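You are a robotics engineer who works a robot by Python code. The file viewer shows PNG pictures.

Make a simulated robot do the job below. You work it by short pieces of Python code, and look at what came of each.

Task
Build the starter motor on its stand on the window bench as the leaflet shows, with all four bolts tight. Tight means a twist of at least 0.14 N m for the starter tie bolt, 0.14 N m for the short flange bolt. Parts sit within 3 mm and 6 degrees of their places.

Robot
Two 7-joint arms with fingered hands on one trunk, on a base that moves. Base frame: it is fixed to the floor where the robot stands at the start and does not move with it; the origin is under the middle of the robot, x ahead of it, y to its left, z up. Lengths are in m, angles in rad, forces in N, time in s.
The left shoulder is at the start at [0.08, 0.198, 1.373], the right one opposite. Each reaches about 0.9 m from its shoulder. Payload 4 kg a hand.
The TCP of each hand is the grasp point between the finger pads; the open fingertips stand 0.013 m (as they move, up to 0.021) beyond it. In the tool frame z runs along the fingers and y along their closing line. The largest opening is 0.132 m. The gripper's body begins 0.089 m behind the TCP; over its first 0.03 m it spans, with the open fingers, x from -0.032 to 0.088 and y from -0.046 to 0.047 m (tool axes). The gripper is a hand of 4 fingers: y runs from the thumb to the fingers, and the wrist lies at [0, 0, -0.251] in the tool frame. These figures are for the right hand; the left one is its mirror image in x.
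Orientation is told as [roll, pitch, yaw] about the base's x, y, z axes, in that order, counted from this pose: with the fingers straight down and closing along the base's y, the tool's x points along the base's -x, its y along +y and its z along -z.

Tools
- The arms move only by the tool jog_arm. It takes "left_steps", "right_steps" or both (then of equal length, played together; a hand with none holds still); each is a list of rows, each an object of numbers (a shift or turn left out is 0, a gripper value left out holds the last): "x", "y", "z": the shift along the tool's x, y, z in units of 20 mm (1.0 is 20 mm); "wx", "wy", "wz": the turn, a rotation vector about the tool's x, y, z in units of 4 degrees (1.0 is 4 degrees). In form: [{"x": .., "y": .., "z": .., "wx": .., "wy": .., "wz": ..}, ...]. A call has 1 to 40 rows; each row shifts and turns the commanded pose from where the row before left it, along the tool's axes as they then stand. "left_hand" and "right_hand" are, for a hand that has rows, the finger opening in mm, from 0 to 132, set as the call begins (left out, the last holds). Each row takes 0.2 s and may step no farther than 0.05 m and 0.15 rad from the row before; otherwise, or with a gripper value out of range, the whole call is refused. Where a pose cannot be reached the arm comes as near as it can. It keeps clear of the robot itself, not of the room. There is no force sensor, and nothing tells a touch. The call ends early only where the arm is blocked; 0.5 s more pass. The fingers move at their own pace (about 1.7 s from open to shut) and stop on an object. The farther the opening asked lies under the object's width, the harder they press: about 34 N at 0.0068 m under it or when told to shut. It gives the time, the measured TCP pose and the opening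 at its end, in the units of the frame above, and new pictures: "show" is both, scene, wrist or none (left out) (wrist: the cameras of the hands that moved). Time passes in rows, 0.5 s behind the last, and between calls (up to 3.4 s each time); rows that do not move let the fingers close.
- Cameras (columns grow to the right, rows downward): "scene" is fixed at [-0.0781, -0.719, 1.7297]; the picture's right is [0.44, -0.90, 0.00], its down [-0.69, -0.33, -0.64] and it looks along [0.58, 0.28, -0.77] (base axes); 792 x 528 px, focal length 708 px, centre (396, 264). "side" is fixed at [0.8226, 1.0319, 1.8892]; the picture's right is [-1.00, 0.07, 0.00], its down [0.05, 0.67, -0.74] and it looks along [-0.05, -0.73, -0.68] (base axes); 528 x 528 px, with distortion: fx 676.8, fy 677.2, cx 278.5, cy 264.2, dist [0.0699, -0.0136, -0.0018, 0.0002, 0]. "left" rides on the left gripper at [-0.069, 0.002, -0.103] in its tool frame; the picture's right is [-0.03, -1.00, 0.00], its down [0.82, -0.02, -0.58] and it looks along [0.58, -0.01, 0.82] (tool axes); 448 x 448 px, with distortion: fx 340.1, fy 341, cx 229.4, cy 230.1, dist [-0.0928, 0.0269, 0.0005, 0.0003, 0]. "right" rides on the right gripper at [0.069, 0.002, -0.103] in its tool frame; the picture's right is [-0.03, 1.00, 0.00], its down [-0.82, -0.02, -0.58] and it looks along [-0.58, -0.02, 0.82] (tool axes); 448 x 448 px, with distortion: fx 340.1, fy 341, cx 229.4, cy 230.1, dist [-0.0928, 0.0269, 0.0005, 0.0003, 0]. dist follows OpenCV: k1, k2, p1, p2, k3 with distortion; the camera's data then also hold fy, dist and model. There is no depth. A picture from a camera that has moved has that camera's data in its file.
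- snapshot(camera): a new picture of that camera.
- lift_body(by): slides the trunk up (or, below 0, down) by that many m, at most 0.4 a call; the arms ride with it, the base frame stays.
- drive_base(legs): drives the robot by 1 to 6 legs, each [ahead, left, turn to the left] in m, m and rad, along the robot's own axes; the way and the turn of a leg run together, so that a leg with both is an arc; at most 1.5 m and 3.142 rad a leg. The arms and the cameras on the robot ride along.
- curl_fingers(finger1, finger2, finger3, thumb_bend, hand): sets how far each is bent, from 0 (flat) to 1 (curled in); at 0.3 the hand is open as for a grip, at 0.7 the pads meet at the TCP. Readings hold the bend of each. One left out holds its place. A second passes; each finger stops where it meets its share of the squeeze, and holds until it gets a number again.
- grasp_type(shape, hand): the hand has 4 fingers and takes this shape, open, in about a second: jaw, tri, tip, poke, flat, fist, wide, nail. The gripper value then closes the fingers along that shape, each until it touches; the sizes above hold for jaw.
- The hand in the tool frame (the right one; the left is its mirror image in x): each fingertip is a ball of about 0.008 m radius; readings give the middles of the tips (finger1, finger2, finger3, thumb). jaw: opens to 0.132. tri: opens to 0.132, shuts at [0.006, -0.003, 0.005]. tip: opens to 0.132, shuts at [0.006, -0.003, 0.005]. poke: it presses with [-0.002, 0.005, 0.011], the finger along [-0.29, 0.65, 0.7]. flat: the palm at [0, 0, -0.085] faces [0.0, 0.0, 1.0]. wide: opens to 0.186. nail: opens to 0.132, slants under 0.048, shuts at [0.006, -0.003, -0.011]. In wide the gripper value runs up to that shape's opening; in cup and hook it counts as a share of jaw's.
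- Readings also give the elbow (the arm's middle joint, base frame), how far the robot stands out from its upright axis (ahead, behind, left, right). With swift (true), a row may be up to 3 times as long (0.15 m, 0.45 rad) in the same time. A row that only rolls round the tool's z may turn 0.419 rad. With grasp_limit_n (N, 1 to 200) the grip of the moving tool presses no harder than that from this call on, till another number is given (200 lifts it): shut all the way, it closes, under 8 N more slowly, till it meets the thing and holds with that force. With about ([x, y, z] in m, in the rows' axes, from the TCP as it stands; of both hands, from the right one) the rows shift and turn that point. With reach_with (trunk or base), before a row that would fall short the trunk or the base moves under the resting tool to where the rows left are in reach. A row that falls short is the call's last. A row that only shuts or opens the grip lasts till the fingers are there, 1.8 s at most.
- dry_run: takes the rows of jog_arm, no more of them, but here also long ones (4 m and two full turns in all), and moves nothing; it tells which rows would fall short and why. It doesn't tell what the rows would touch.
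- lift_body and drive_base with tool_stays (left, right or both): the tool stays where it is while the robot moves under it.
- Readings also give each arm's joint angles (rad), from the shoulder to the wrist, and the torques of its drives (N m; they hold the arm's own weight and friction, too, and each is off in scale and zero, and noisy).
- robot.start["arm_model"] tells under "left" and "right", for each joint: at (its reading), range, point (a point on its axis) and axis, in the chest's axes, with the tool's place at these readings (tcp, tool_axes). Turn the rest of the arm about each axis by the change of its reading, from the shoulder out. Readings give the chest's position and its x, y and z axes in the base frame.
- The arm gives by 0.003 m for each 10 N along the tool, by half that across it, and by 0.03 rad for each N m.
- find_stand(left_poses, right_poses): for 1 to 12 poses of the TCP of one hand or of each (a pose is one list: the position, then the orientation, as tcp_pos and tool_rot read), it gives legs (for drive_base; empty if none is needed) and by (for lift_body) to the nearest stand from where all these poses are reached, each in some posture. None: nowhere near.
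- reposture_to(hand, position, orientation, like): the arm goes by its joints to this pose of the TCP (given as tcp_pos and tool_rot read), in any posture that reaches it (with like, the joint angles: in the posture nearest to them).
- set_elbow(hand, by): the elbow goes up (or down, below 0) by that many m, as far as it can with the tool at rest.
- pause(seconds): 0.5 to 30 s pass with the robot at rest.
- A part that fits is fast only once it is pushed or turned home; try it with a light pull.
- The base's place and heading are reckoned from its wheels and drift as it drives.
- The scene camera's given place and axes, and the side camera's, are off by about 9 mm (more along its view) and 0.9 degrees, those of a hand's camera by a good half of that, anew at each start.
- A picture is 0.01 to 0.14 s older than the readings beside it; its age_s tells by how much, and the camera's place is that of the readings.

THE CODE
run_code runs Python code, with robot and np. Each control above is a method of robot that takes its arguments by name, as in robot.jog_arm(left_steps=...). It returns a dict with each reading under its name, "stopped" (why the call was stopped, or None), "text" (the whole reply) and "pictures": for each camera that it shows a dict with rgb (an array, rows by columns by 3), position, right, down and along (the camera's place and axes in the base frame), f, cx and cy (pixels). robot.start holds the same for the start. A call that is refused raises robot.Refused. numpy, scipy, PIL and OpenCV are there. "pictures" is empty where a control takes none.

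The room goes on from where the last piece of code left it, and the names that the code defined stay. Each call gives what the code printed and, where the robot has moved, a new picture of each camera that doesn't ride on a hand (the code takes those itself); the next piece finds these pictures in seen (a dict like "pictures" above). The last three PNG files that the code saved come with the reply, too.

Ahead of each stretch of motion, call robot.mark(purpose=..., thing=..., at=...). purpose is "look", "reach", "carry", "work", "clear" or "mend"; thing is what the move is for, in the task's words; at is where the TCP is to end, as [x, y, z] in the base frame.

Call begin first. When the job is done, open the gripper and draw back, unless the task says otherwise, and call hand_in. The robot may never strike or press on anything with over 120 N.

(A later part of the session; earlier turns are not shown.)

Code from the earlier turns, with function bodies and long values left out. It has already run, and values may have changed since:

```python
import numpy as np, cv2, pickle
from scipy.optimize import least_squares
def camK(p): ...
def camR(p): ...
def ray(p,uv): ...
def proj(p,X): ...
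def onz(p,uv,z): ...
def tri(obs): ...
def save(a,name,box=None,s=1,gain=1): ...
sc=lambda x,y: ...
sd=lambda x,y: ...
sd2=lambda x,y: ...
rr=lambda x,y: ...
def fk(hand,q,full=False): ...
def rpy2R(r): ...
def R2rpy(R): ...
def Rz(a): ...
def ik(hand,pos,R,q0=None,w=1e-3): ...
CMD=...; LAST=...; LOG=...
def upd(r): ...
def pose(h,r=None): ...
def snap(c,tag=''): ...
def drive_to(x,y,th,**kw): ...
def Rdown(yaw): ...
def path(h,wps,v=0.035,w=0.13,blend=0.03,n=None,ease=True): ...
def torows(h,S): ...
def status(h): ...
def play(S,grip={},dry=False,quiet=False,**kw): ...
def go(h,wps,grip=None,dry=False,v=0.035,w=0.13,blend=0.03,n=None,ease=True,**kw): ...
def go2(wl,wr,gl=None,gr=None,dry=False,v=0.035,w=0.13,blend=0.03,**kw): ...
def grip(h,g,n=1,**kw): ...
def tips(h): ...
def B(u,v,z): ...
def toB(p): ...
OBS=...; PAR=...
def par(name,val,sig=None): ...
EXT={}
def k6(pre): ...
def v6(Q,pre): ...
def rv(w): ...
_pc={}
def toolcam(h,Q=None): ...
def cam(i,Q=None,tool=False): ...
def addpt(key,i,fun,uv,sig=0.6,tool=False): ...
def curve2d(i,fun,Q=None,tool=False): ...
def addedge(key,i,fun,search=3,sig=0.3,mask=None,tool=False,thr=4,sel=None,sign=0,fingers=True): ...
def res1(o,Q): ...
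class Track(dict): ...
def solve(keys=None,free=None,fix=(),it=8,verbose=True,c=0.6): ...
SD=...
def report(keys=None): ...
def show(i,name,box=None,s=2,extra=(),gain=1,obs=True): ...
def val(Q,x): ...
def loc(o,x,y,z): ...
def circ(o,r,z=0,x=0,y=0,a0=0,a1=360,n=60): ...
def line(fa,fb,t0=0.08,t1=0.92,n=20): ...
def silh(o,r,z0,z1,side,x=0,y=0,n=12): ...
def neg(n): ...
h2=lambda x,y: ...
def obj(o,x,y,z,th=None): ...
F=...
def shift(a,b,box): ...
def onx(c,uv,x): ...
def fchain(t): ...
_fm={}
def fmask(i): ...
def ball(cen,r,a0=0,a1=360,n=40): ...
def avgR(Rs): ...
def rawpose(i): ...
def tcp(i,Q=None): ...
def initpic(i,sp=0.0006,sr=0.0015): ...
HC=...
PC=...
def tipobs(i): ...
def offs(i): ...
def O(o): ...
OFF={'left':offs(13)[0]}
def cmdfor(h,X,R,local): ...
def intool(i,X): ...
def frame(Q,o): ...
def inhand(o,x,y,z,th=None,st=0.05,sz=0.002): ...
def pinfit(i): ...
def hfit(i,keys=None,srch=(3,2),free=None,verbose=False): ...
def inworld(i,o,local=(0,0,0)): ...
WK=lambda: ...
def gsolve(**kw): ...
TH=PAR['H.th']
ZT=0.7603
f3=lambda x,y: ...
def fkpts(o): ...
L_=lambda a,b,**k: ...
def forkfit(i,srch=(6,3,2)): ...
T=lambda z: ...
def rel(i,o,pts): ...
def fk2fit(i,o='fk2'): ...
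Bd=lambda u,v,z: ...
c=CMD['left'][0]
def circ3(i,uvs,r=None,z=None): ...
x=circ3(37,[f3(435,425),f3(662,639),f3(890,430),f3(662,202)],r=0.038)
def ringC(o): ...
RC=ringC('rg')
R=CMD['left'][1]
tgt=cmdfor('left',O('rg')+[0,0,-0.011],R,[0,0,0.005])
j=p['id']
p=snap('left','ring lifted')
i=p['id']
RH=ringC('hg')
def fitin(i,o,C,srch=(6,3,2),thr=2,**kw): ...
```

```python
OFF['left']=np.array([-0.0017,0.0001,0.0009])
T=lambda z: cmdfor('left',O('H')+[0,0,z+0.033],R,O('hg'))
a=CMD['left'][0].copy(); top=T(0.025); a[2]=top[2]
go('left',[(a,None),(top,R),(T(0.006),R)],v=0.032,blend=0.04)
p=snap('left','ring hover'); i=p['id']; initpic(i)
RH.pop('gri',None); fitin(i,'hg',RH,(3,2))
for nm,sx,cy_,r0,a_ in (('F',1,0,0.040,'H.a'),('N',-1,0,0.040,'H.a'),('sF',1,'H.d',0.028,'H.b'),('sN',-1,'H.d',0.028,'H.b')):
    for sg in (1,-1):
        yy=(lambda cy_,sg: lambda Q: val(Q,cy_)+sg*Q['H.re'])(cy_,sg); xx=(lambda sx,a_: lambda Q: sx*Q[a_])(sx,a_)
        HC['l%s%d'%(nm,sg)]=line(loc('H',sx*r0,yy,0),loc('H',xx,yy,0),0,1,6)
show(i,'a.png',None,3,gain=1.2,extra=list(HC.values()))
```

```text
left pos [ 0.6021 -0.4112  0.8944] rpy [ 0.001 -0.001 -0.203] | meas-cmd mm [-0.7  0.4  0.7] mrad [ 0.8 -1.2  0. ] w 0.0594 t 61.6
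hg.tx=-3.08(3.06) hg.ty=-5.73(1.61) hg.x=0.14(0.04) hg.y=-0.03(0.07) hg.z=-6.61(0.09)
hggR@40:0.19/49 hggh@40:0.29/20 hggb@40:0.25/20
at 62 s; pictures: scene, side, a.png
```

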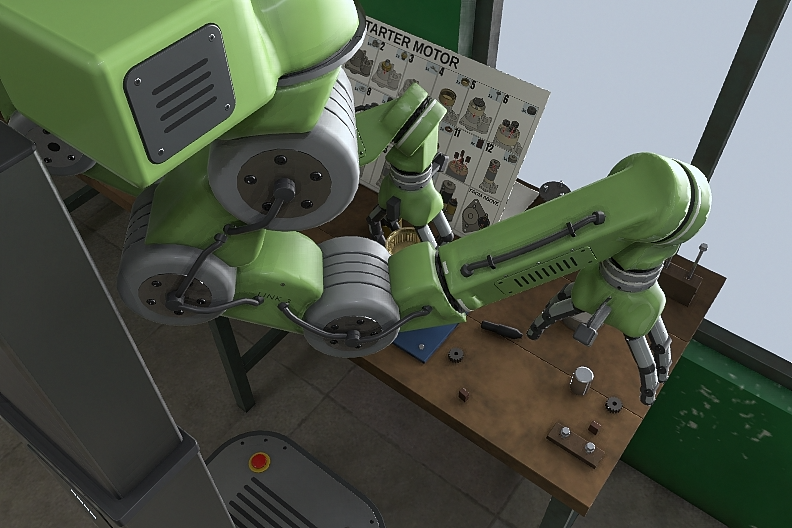

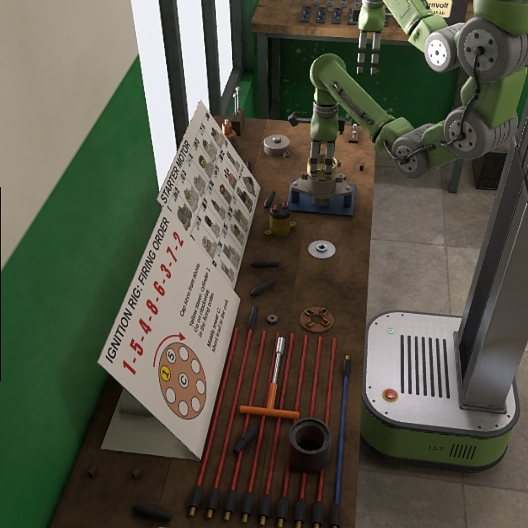

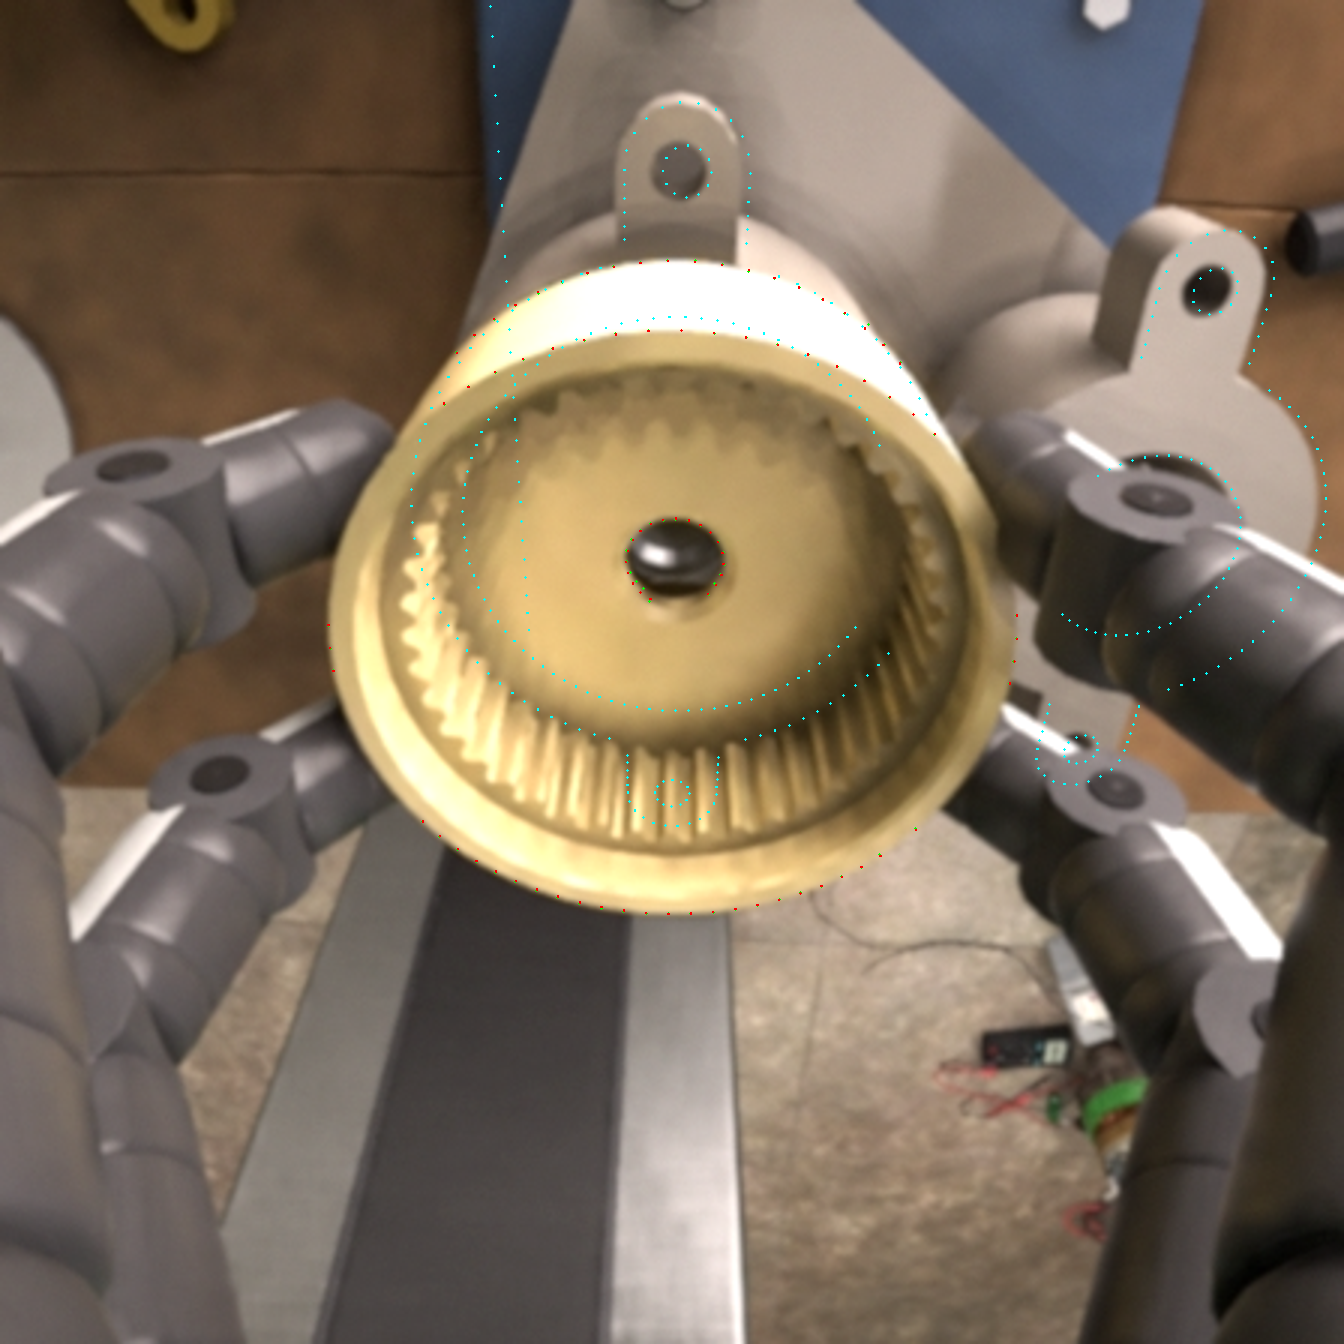

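```python
HC.pop('pL',None)
par('H.rh2',0.0032)
for k,(x,y) in {'hF':('H.a',0),'hN':(neg('H.a'),0),'sF':('H.b','H.d'),'sN':(neg('H.b'),'H.d')}.items(): HC[k]=circ('H','H.rh2',x=x,y=y,n=14)
hfit(i,['hF','lF1','lF-1','sF','esF','lsF1','lsF-1','r3','r4'],srch=(4,2.5,2))
e=rel(i,'hg',[(0,0,0),(0,0,-0.033)]); print(e)
c=CMD['left'][0]; d=Bd(-e[1][0],-e[1][1],0)
go('left',[(c+d+[0,0,-0.002],None),(c+d+[0,0,-(e[1][2]+3.3)/1000],None)],v=0.003,blend=0.001); tips('left')
p=snap('left','ring set'); i=p['id']; initpic(i); fitin(i,'hg',RH,(3,2))
hfit(i,['hF','lF1','lF-1','sF','esF','lsF1','lsF-1','r3','r4'],srch=(4,2.5,2))
print(rel(i,'hg',[(0,0,0),(0,0,-0.033)])); show(i,'a.png',None,3,gain=1.)
```

```text
hF@40:0.38/14 lF1@40:0.24/6 lF-1@40:0.41/6 sF@40:0.17/14 esF@40:0.11/11 lsF1@40:0.49/6 lsF-1@40:0.32/6 r3@40:0.11/9
pic corr [-0.1818 -1.1003  0.201  -0.1881  0.3395  0.999 ] off [-0.5442 -1.2358  0.4848] [ 1.4709 -0.9231  2.0822]
[[ 1.44 -0.86 38.55]
 [ 1.65 -0.7   5.55]]
left pos [ 0.5994 -0.4098  0.8854] rpy [ 0.001 -0.003 -0.203] | meas-cmd mm [-1.9  0.8  0.5] mrad [ 0.4 -3.1  0. ] w 0.0597 t 63.1
tips [[-18.2, 38.0, 5.0], [18.2, 38.0, 4.7], [17.4, -38.0, 5.2], [-19.3, -38.7, 4.4]] [0.52, 0.52, 0.52, 0.52] tip
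hg.tx=-2.93(3.11) hg.ty=-4.52(1.60) hg.x=0.18(0.04) hg.y=0.04(0.07) hg.z=-6.67(0.09)
hggR@41:0.24/50 hggh@41:0.30/21 hggb@41:0.09/20
hF@41:0.28/14 lF1@41:0.33/6 lF-1@41:0.33/6 sF@41:0.15/14 esF@41:0.36/11 lsF1@41:0.57/6 lsF-1@41:0.23/6 r3@41:0.22/3
pic corr [ 1.1223 -1.0364  0.6258 -0.1449  0.0205  0.7144] off [-0.6619 -0.0149  1.0644] [ 0.3924 -2.3346  2.2822]
[[-0.63  1.09 30.34]
 [-0.41  1.21 -2.66]]
at 63 s; pictures: scene, side, a.png
```

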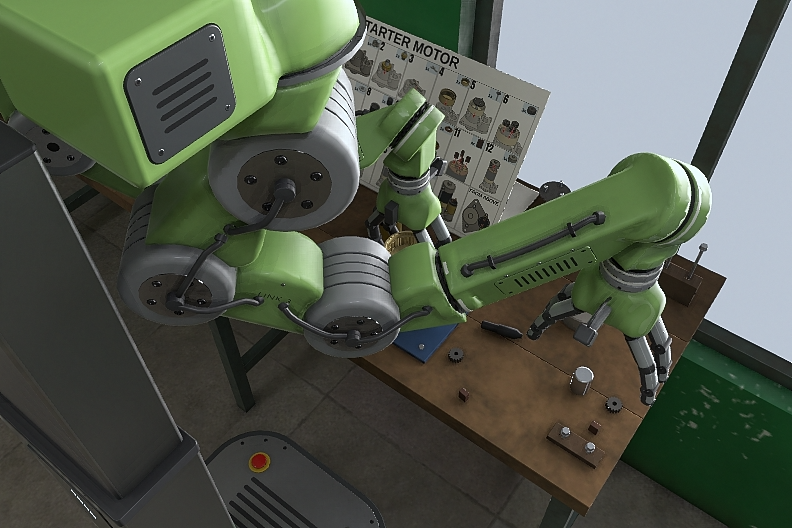

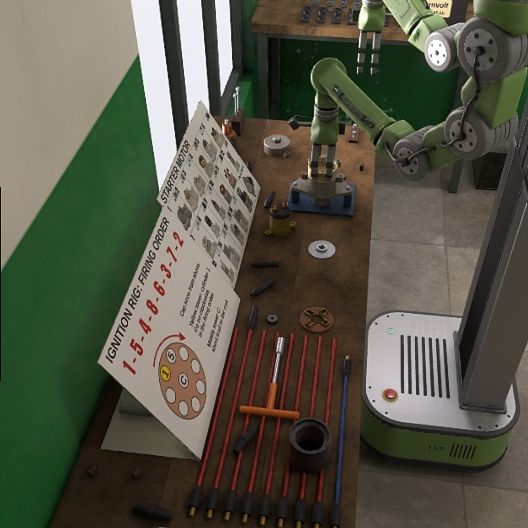

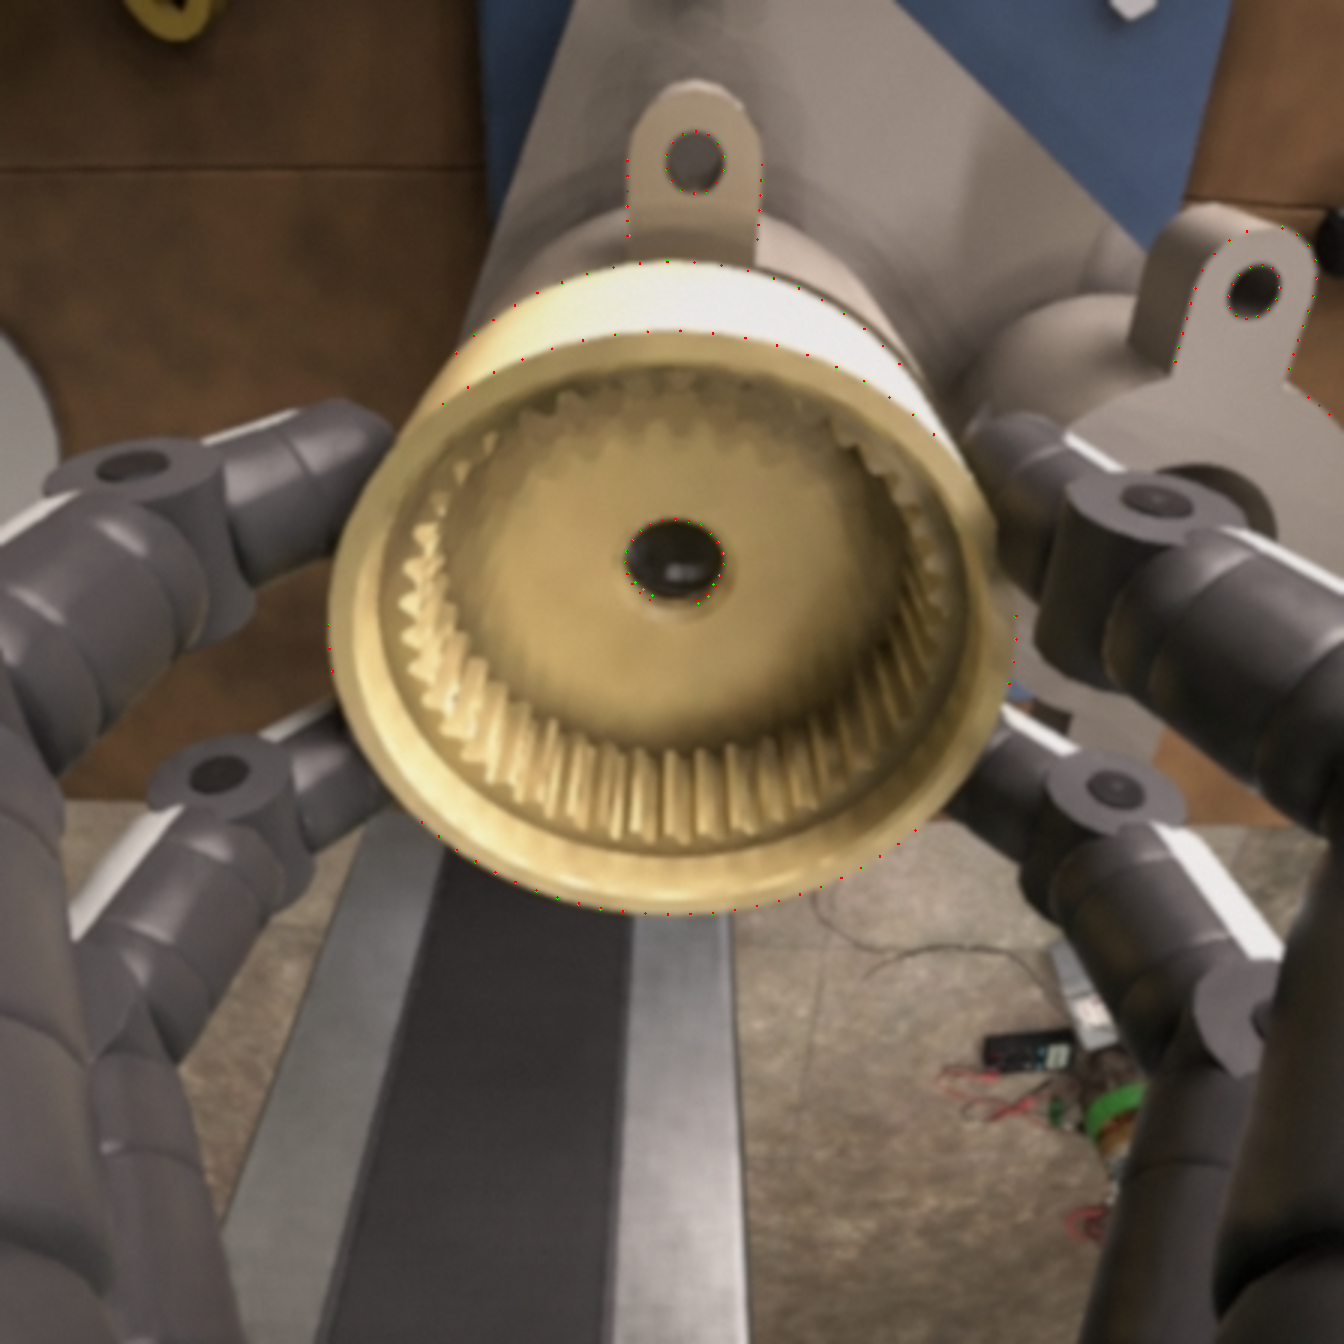

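```python
c=CMD['left'][0]
go('left',[(c+Bd(0.1,-0.6,-0.7),None)],n=2,ease=False)
p=snap('left','ring set2'); i=p['id']; initpic(i); fitin(i,'hg',RH,(3,2))
HK=['hF','lF1','lF-1','sF','esF','lsF1','lsF-1','r3','r4']
hfit(i,HK,srch=(4,2.5,2)); print(rel(i,'hg',[(0,0,0),(0,0,-0.033)]))
```

```text
left pos [ 0.5999 -0.4109  0.8842] rpy [ 0.001 -0.001 -0.203] | meas-cmd mm [-1.4  0.3  0. ] mrad [ 0.8 -1.2  0. ] w 0.0597 t 64.0
hg.tx=-2.20(3.08) hg.ty=-3.13(1.60) hg.x=0.18(0.04) hg.y=0.11(0.07) hg.z=-6.60(0.09)
hggR@42:0.15/50 hggh@42:0.47/21 hggb@42:0.16/20
hF@42:0.29/14 lF1@42:0.25/5 lF-1@42:0.46/6 sF@42:0.21/14 esF@42:0.29/11 lsF1@42:0.54/6 lsF-1@42:0.21/6 r3@42:0.23/3
pic corr [ 0.3607 -1.0015  0.5605 -0.3069  0.1977  0.7426] off [-0.9218 -0.2012  0.3994] [ 0.3561 -0.7234  1.8925]
[[-0.74  0.33 28.91]
 [-0.61  0.42 -4.09]]
at 64 s; pictures: scene, side
```

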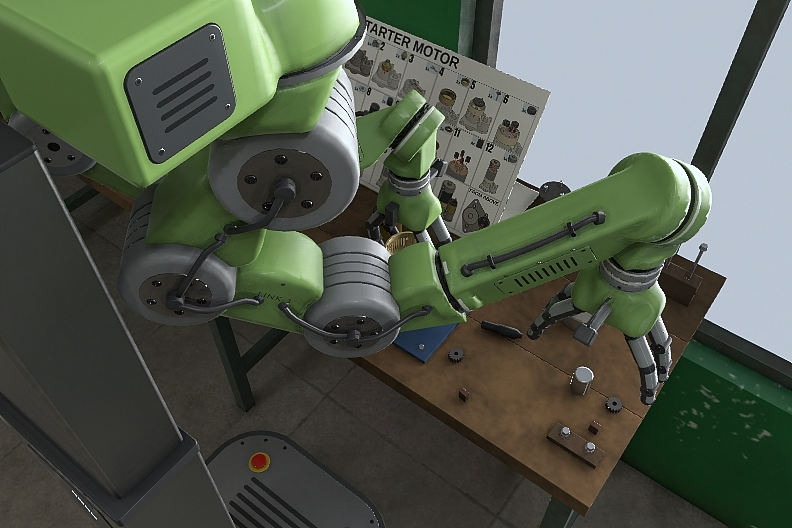

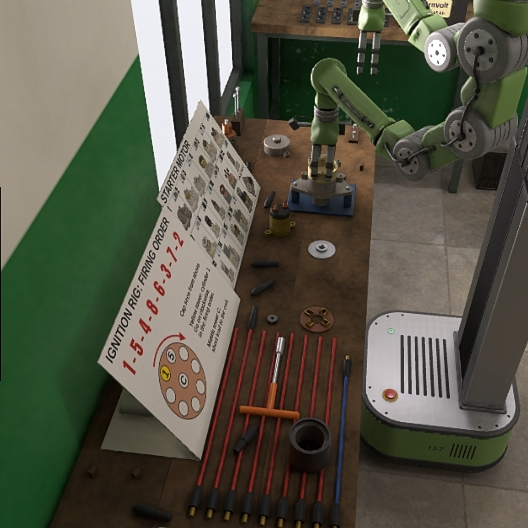

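```python
robot.mark(purpose='clear',thing='ring gear (step 4)',at=list(CMD['left'][0]+[0,0,0.04]))
grip('left',88)
p=snap('left','ring let go'); i=p['id']; initpic(i); hfit(i,HK,srch=(4,2.5,2))
obj('rg2',PAR['H.x'],PAR['H.y'],PAR['H.z']+0.029); par('rg2.tx',0,0.01); par('rg2.ty',0,0.01); RC2=ringC('rg2'); RC2.pop('gri')
def fitw(i,o,C,srch=(4,2),thr=2,free=None,**kw):
    for s in srch:
        for k,f in C.items(): addedge(o+k,i,f,search=s,thr=thr,**kw)
        ks=[(o+k,i) for k in C]; solve(ks,free=free or [o],verbose=s==srch[-1])
    report(ks)
fitw(i,'rg2',RC2); print((toB(O('rg2'))-[0,0,PAR['H.z']])*1000)
print('leaflet corner',toB(onz(cam(10),f3(1063,52),ZT)))
c=CMD['left'][0]
wl=[(c+[0,0,0.04],None),(B(0.02,0.15,0.925),None),(B(0.045,0.40,0.87),None)]
wr=[(B(0.02,-0.18,0.97),Rdown(TH+1.35))]
go2(wl,wr,dry=True)
CMD0=dict(CMD)
go('right',[(B(0.02,-0.18,0.97),Rdown(TH+1.35)),(B(0.276,-0.107,0.96),Rdown(TH+np.pi/2)),(B(0.276,-0.107,0.85),None)],dry=True,v=0.045)
```

```text
left pos [ 0.5995 -0.4108  0.8839] rpy [ 0.001 -0.001 -0.203] | meas-cmd mm [-1.8  0.4 -0.3] mrad [ 0.8 -1.2  0. ] w 0.0857 t 65.5
tips [[-18.3, 52.0, 4.5], [17.8, 52.7, 4.9], [17.8, -51.7, 4.6], [-19.8, -51.8, 5.9]] [0.43, 0.44, 0.43, 0.45]
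hF@43:0.32/14 lF1@43:0.18/5 lF-1@43:0.37/6 sF@43:0.14/14 esF@43:0.27/11 lsF1@43:0.63/6 lsF-1@43:0.17/6 r4@43:1.12/7 r3@43:0.11/3
pic corr [ 0.3626 -0.9954  0.4416 -0.5389 -1.1745  1.7204] off [-1.3634 -0.0792  0.0282] [ 0.5032 -2.2342  2.9762]
rg2.tx=-0.18(2.67) rg2.ty=-4.36(1.81) rg2.x=600.23(0.04) rg2.y=-411.38(0.06) rg2.z=891.17(0.08)
rg2gR@43:0.16/76 rg2gh@43:0.36/22 rg2gb@43:0.32/20
[-0.7262  0.2341 28.9009]
leaflet corner [ 0.1723 -0.0532  0.7603]
right hand would fall short: row 2, 3, 4, 5, 6, 7, 8 (row 2: the arm would meet the robot's body; short by 0.005 m and 0.035 rad; another posture of the arm reaches the last pose; with reach_with the robot looks for a place from which the rows are in reach)
left fingertips at the last pose, as now bent (base frame): [[0.752, 0.019, 0.865], [0.717, 0.027, 0.865], [0.696, -0.075, 0.865], [0.732, -0.083, 0.865]]
right fingertips at the last pose, as now bent (base frame): [[0.51, -0.576, 0.967], [0.525, -0.543, 0.967], [0.66, -0.604, 0.967], [0.645, -0.637, 0.967]]
right hand would fall short: row 2, 3, 4, 5, 6, 7, 8, 20, 21, 22, 23, 24 (row 2: the arm would meet the robot's body; short by 0.004 m and 0.017 rad; another posture of the arm reaches the last pose; with reach_with the robot looks for a place from which the rows are in reach)
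right fingertips at the last pose, as now bent (base frame): [[0.774, -0.573, 0.846], [0.781, -0.538, 0.847], [0.926, -0.568, 0.846], [0.919, -0.603, 0.846]]
at 66 s; pictures: scene, side
```

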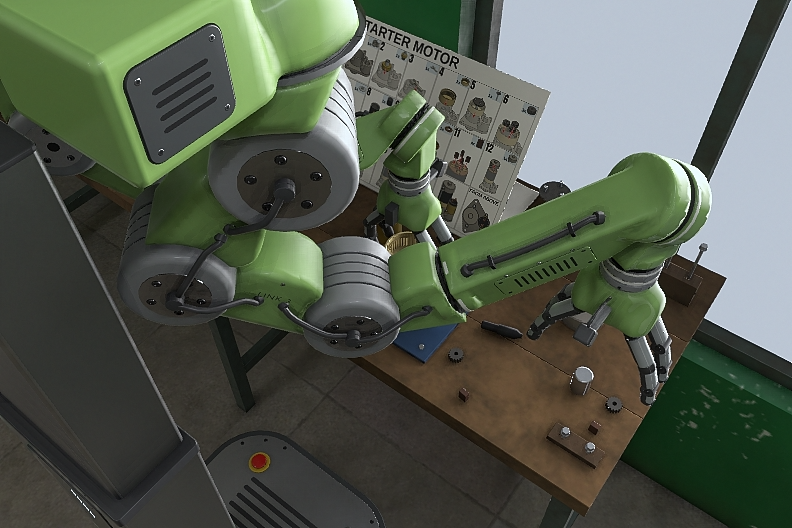

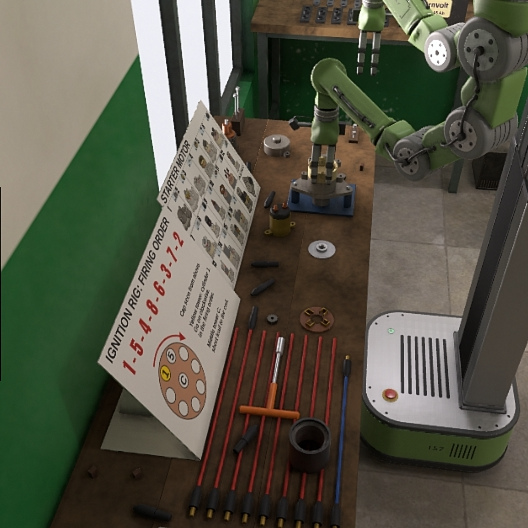

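```python
def dry(h,wps,v=0.045):
    S=path(h,wps,v=v,w=0.14,ease=False); r=robot.dry_run(**{h+'_steps':torows(h,S)}); print(len(S),r['text'].split('\n')[0][:420]); return r
RC90=Rdown(TH+np.pi/2)
w0=[(B(0.0,-0.31,0.98),Rdown(TH+0.5)),(B(0.07,-0.19,0.96),Rdown(TH+1.4))]
dry('right',w0)
dry('right',w0+[(B(0.276,-0.125,0.94),RC90)])
dry('right',w0+[(B(0.276,-0.107,0.94),RC90),(B(0.276,-0.107,0.86),RC90)])
print(LAST['chest position'],toB(LAST['chest position']))
print(toB(onz(cam(11),h2(683,786),0.885)),toB(onz(cam(11),h2(755,685),0.79)))
```

```text
10 every row is in reach
15 every row is in reach
17 every row is in reach
[0.2386, -0.2418, 1.3711] [-0.3891  0.0934  1.3711]
[ 0.285  -0.2011  0.885 ] [ 0.3064 -0.1132  0.79  ]
at 66 s; pictures: scene, side
```

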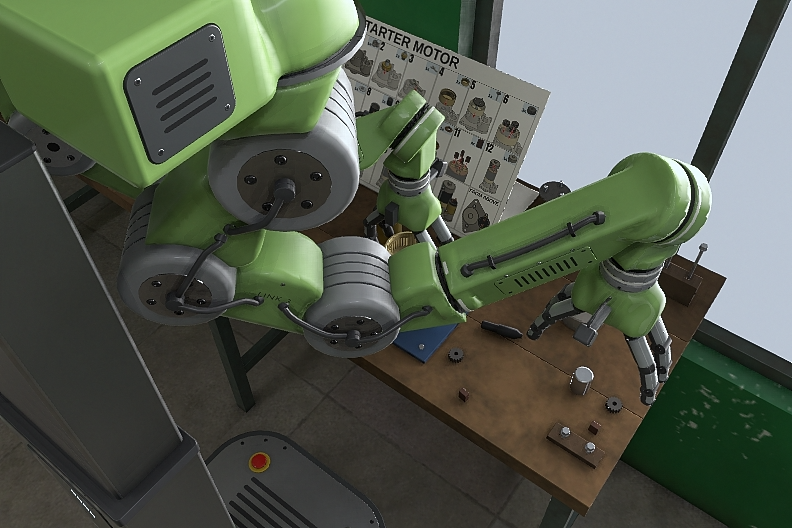

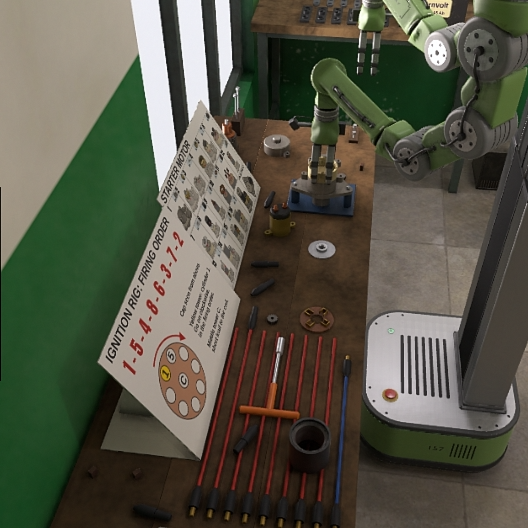

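```python
robot.mark(purpose='reach',thing='planet carrier shaft (step 5)',at=list(B(0.276,-0.107,0.86)))
c=CMD['left'][0]
wl=[(c+[0,0,0.04],None),(B(0.02,0.15,0.925),None),(B(0.045,0.41,0.865),None)]
wr=[(B(0.0,-0.31,0.98),Rdown(TH+0.5)),(B(0.06,-0.16,0.95),RC90)]
go2(wl,wr,gl=60,gr=90)
pl=snap('left','planetL view'); pr=snap('right','way1'); snap('scene','ring on')
save(pl['rgb'],'a.png',None,2.5); show(pr['id'],'b.png',None,3,extra=list(HC.values())+[RC2['gR']])
```

```text
left pos [ 0.7273 -0.0186  0.8664] rpy [-0.001 -0.003 -0.203] | meas-cmd mm [-0.3  0.7  1.4] mrad [-1.6 -2.7  0. ] w 0.0597 t 70.2
right pos [ 0.6289 -0.5781  0.953 ] rpy [ 0.003 -0.003  1.369] | meas-cmd mm [1.5 2.5 3. ] mrad [3.5 2.3 1.2] w 0.0872 t 70.2
at 70 s; pictures: scene, side, a.png, b.png
```

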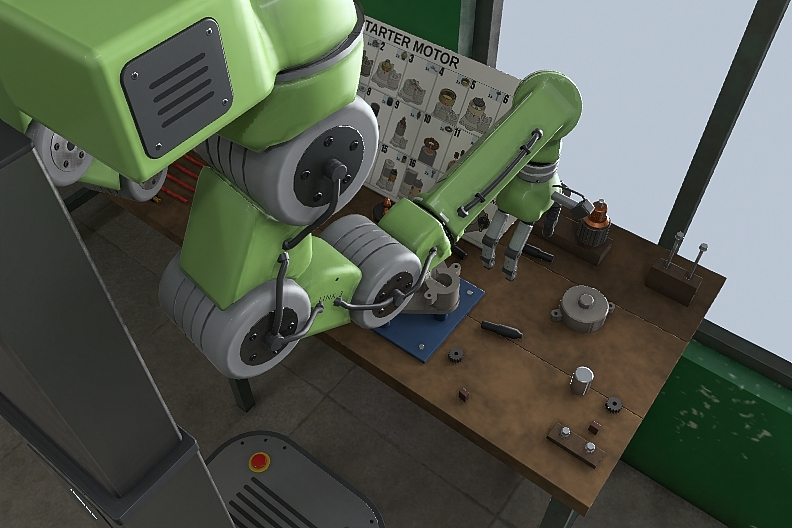

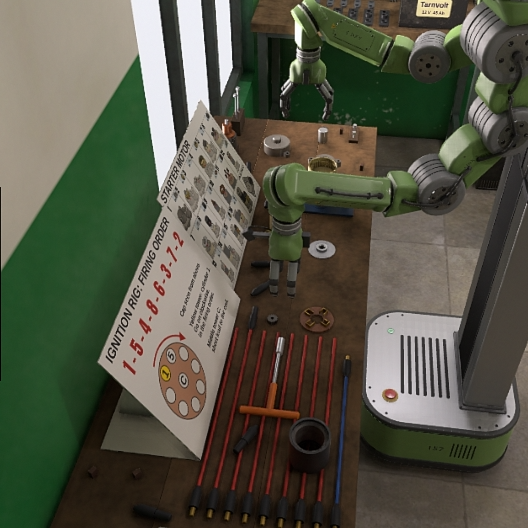

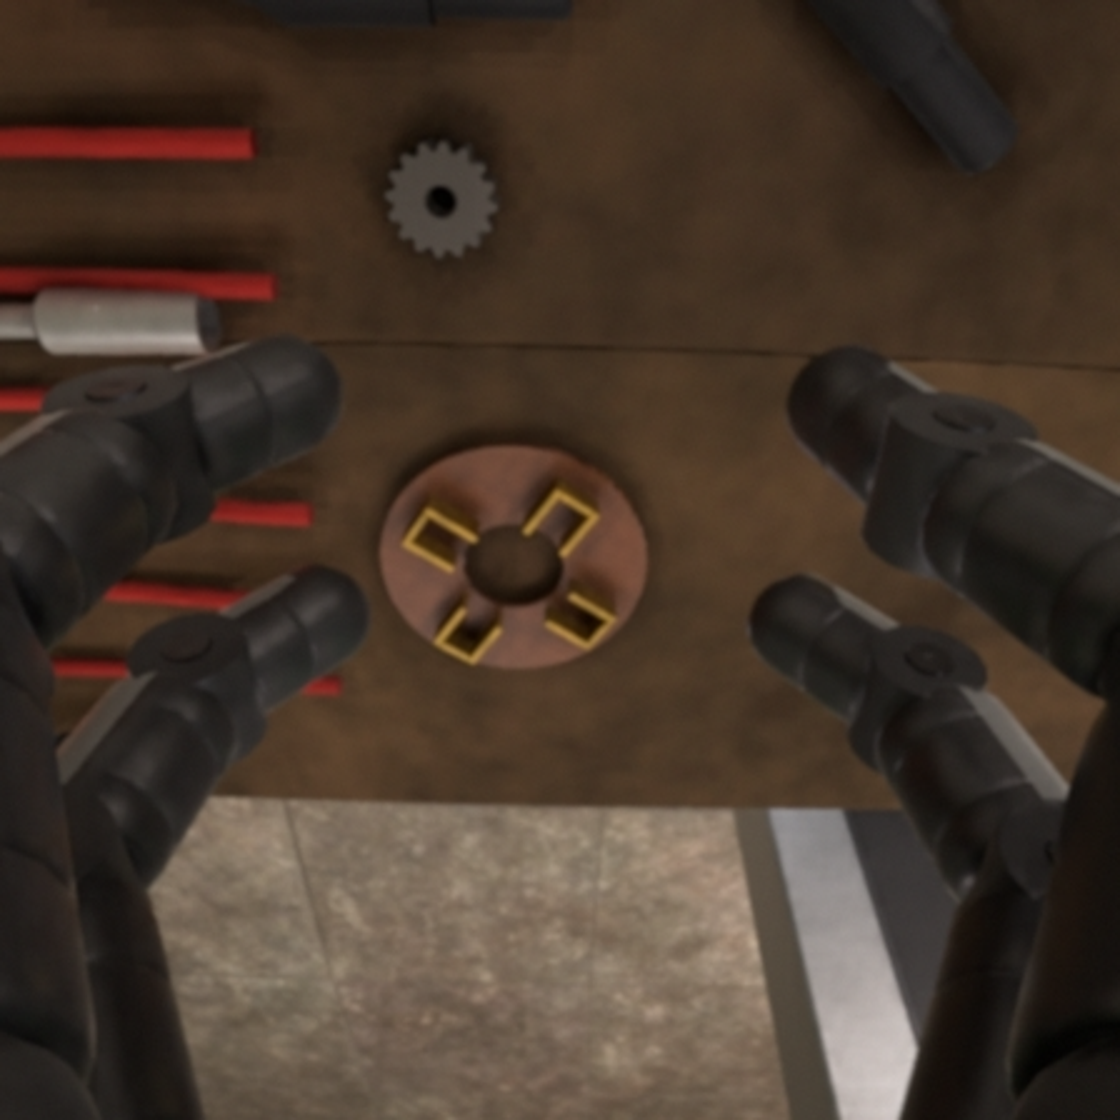

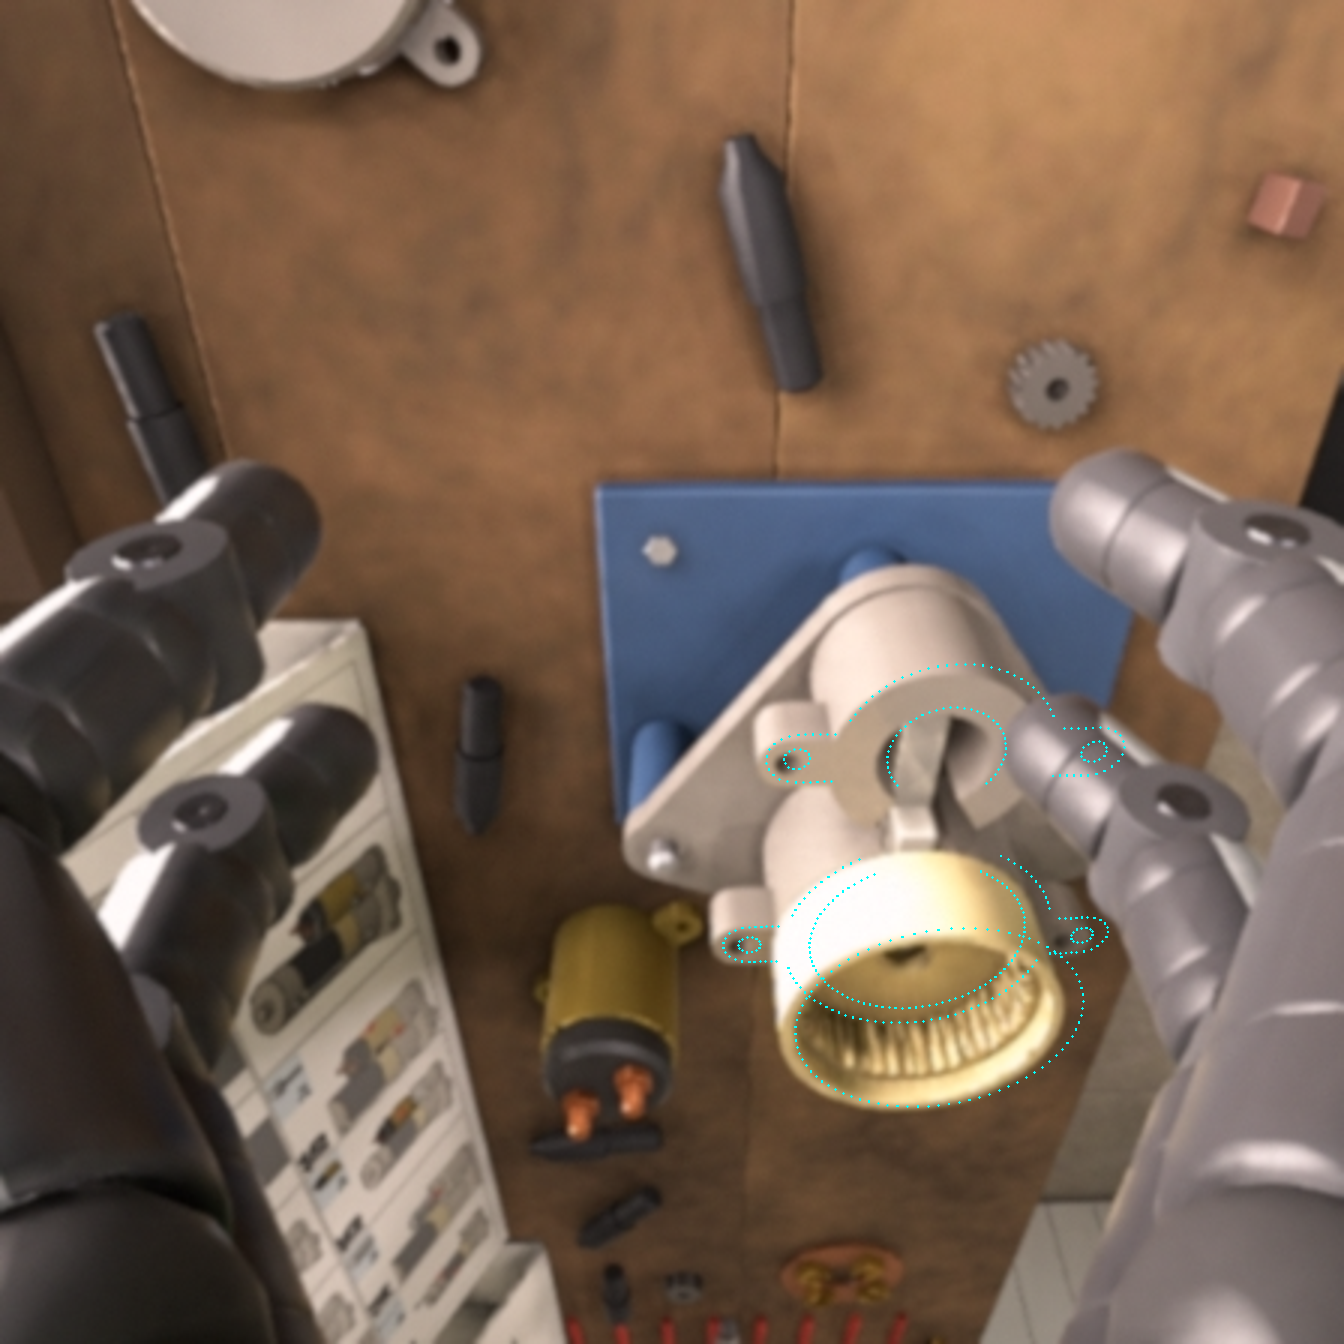

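```python
i=pr['id']; print(i,pl['id']); initpic(i); initpic(11)
ids=[3,7,11,i]
E_=[(pose('right',LOG[k]['read']),LOG[k]) for k in ids]
EXT['right']=(np.mean([tR.T@(p['position']-tp) for (tp,tR),p in E_],0),avgR([tR.T@camR(p) for (tp,tR),p in E_])); print(EXT['right'][0])
_pc.clear(); _fm.pop(i,None)
obj('q1',*B(-0.054,-0.131,0.77)); obj('ce',*B(0.11,-0.22,0.77)); F['q1']=loc('q1',0,0,0); F['ce']=loc('ce',0,0,0)
for k,uv in dict(solF=(789,762),tieF=(737,946),tieN=(1065,938),cFR=(597,485),pb=(660,551),flF=(662,858),se=(682,927),q1=(1057,387),ce=(448,49)).items(): addpt(k,i,F[k],f3(*uv),sig=0.8)
for k,uv in dict(q1=(849,250),ce=(648,495)).items(): addpt(k,11,F[k],np.array(h2(*uv))+[-0.7,0.4],sig=0.6)
RK=lambda:[k for k in WK() if LOG[k[1]]['cam']=='right']
fr=lambda:['right','q1','ce']+['p%d'%k[1] for k in RK()]
solve(RK(),free=fr()); report(RK())
def tipobs(i,search=7):
    h=LOG[i]['cam']
    for j,t in enumerate(LOG[i]['read'][h+'_fingertips']):
        ch=fchain(t); d=ch[0]-ch[1]; d/=np.linalg.norm(d); nm='p%d_t%d'%(i,j)
        for a in range(3):
            if nm+'%d'%a not in PAR: par(nm+'%d'%a,0,0.0001 if a==0 else 0.0004)
        base=np.array([np.sign(t[0])*0.018,t[1],t[2]])
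        cen=(lambda base,d,nm: lambda Q: base+d*Q['tips']+np.array([Q[nm+'0'],Q[nm+'1'],Q[nm+'2']]))(base,d,nm)
        c=cam(i,tool=True); e=proj(c,ch[0]+d*0.002)-proj(c,ch[0]); a=np.degrees(np.arctan2(e[1],e[0]))
        addedge('tip%d'%j,i,ball(cen,'tipr',a-95,a+95,24),search=search,tool=True,fingers=False,sig=0.8,thr=2)
show(i,'a.png',None,3,extra=[(ball(t,0.0077),True) for t in LOG[i]['read']['right_fingertips']]+[RC2['gR']])
```

```text
45 44
[ 0.069   0.0011 -0.1036]
ce.x=672.69(1.53) ce.y=-651.46(0.83) ce.z=771.92(3.56) q1.x=527.74(0.75) q1.y=-531.86(1.04) q1.z=770.41(2.69) right_0=2.08(1.48) right_1=-1.00(1.59) right_2=-3.29(1.30) right_3=-2.57(4.42) right_4=3.81(4.64) right_5=-14.22(3.87)
solF@45:0.72/2 tieF@45:0.37/2 tieN@45:0.25/2 cFR@45:0.67/2 pb@45:0.34/2 flF@45:0.57/2 se@45:0.55/2 q1@45:0.11/2 ce@45:0.02/2 q1@11:0.06/2 ce@11:0.02/2
at 70 s; pictures: a.png
```

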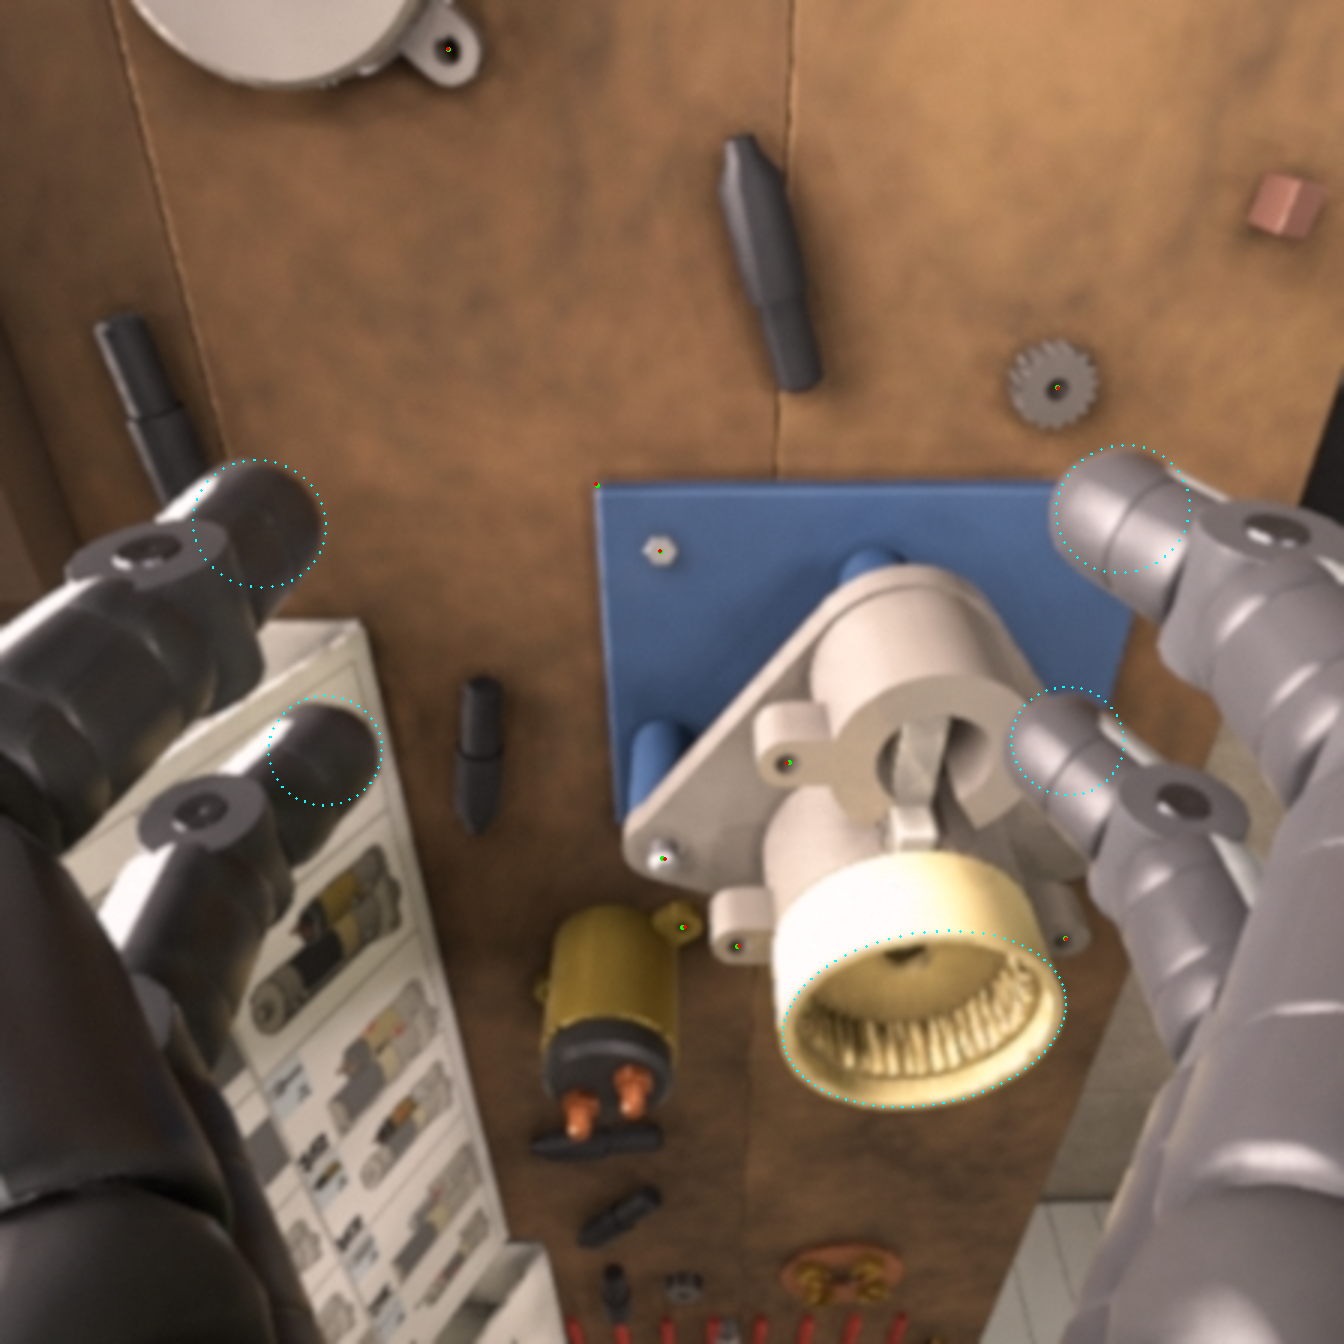

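```python
i=45
for s in (5,3):
    tipobs(i,s); tipobs(11,s)
    for k in ['r3','r4','esF','eF']: addedge(k,i,HC[k],search=2.5)
    addedge('gR',i,RC2['gR'],search=3)
    solve(RK(),free=fr(),c=0.8,verbose=False)
print(v6(PAR,'right')*1000,[round(SD[n]*1000,2) for n in k6('right')]); report(RK()); print(offs(45)[0]*1000,offs(11)[0]*1000)
OFF['right']=offs(45)[0]
go('right',[(B(0.17,-0.135,0.955),None),(B(0.272,-0.122,0.925),None)],grip=80)
p=snap('right','carrier view'); initpic(p['id']); save(p['rgb'],'a.png',None,3); print(p['id'])
```

```text
[  2.5838  -0.2832  -2.638   -0.7684   0.8672 -16.7152] [np.float64(0.26), np.float64(0.39), np.float64(0.35), np.float64(2.02), np.float64(2.12), np.float64(1.37)]
solF@45:1.06/2 tieF@45:0.21/2 tieN@45:0.97/2 cFR@45:0.68/2 pb@45:0.39/2 flF@45:0.46/2 se@45:0.42/2 q1@45:0.33/2 ce@45:0.00/2 q1@11:0.18/2 ce@11:0.00/2 tip0@45:0.22/24 tip1@45:0.70/22 tip2@45:0.33/21 tip3@45:0.41/24 tip0@11:0.99/22 tip1@11:0.83/23 tip2@11:0.61/24 tip3@11:0.75/24 r3@45:0.19/22 r4@45:0.28/31 esF@45:0.41/12 eF@45:0.34/12 gR@45:0.86/76
[1.5313 1.3123 2.9531] [1.2639 0.6407 1.7575]
right pos [ 0.8437 -0.5842  0.9276] rpy [0.007 0.    1.368] | meas-cmd mm [1.  1.9 2.6] mrad [1.4 6.9 0.2] w 0.0796 t 72.4
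47
at 72 s; pictures: scene, side, a.png
```

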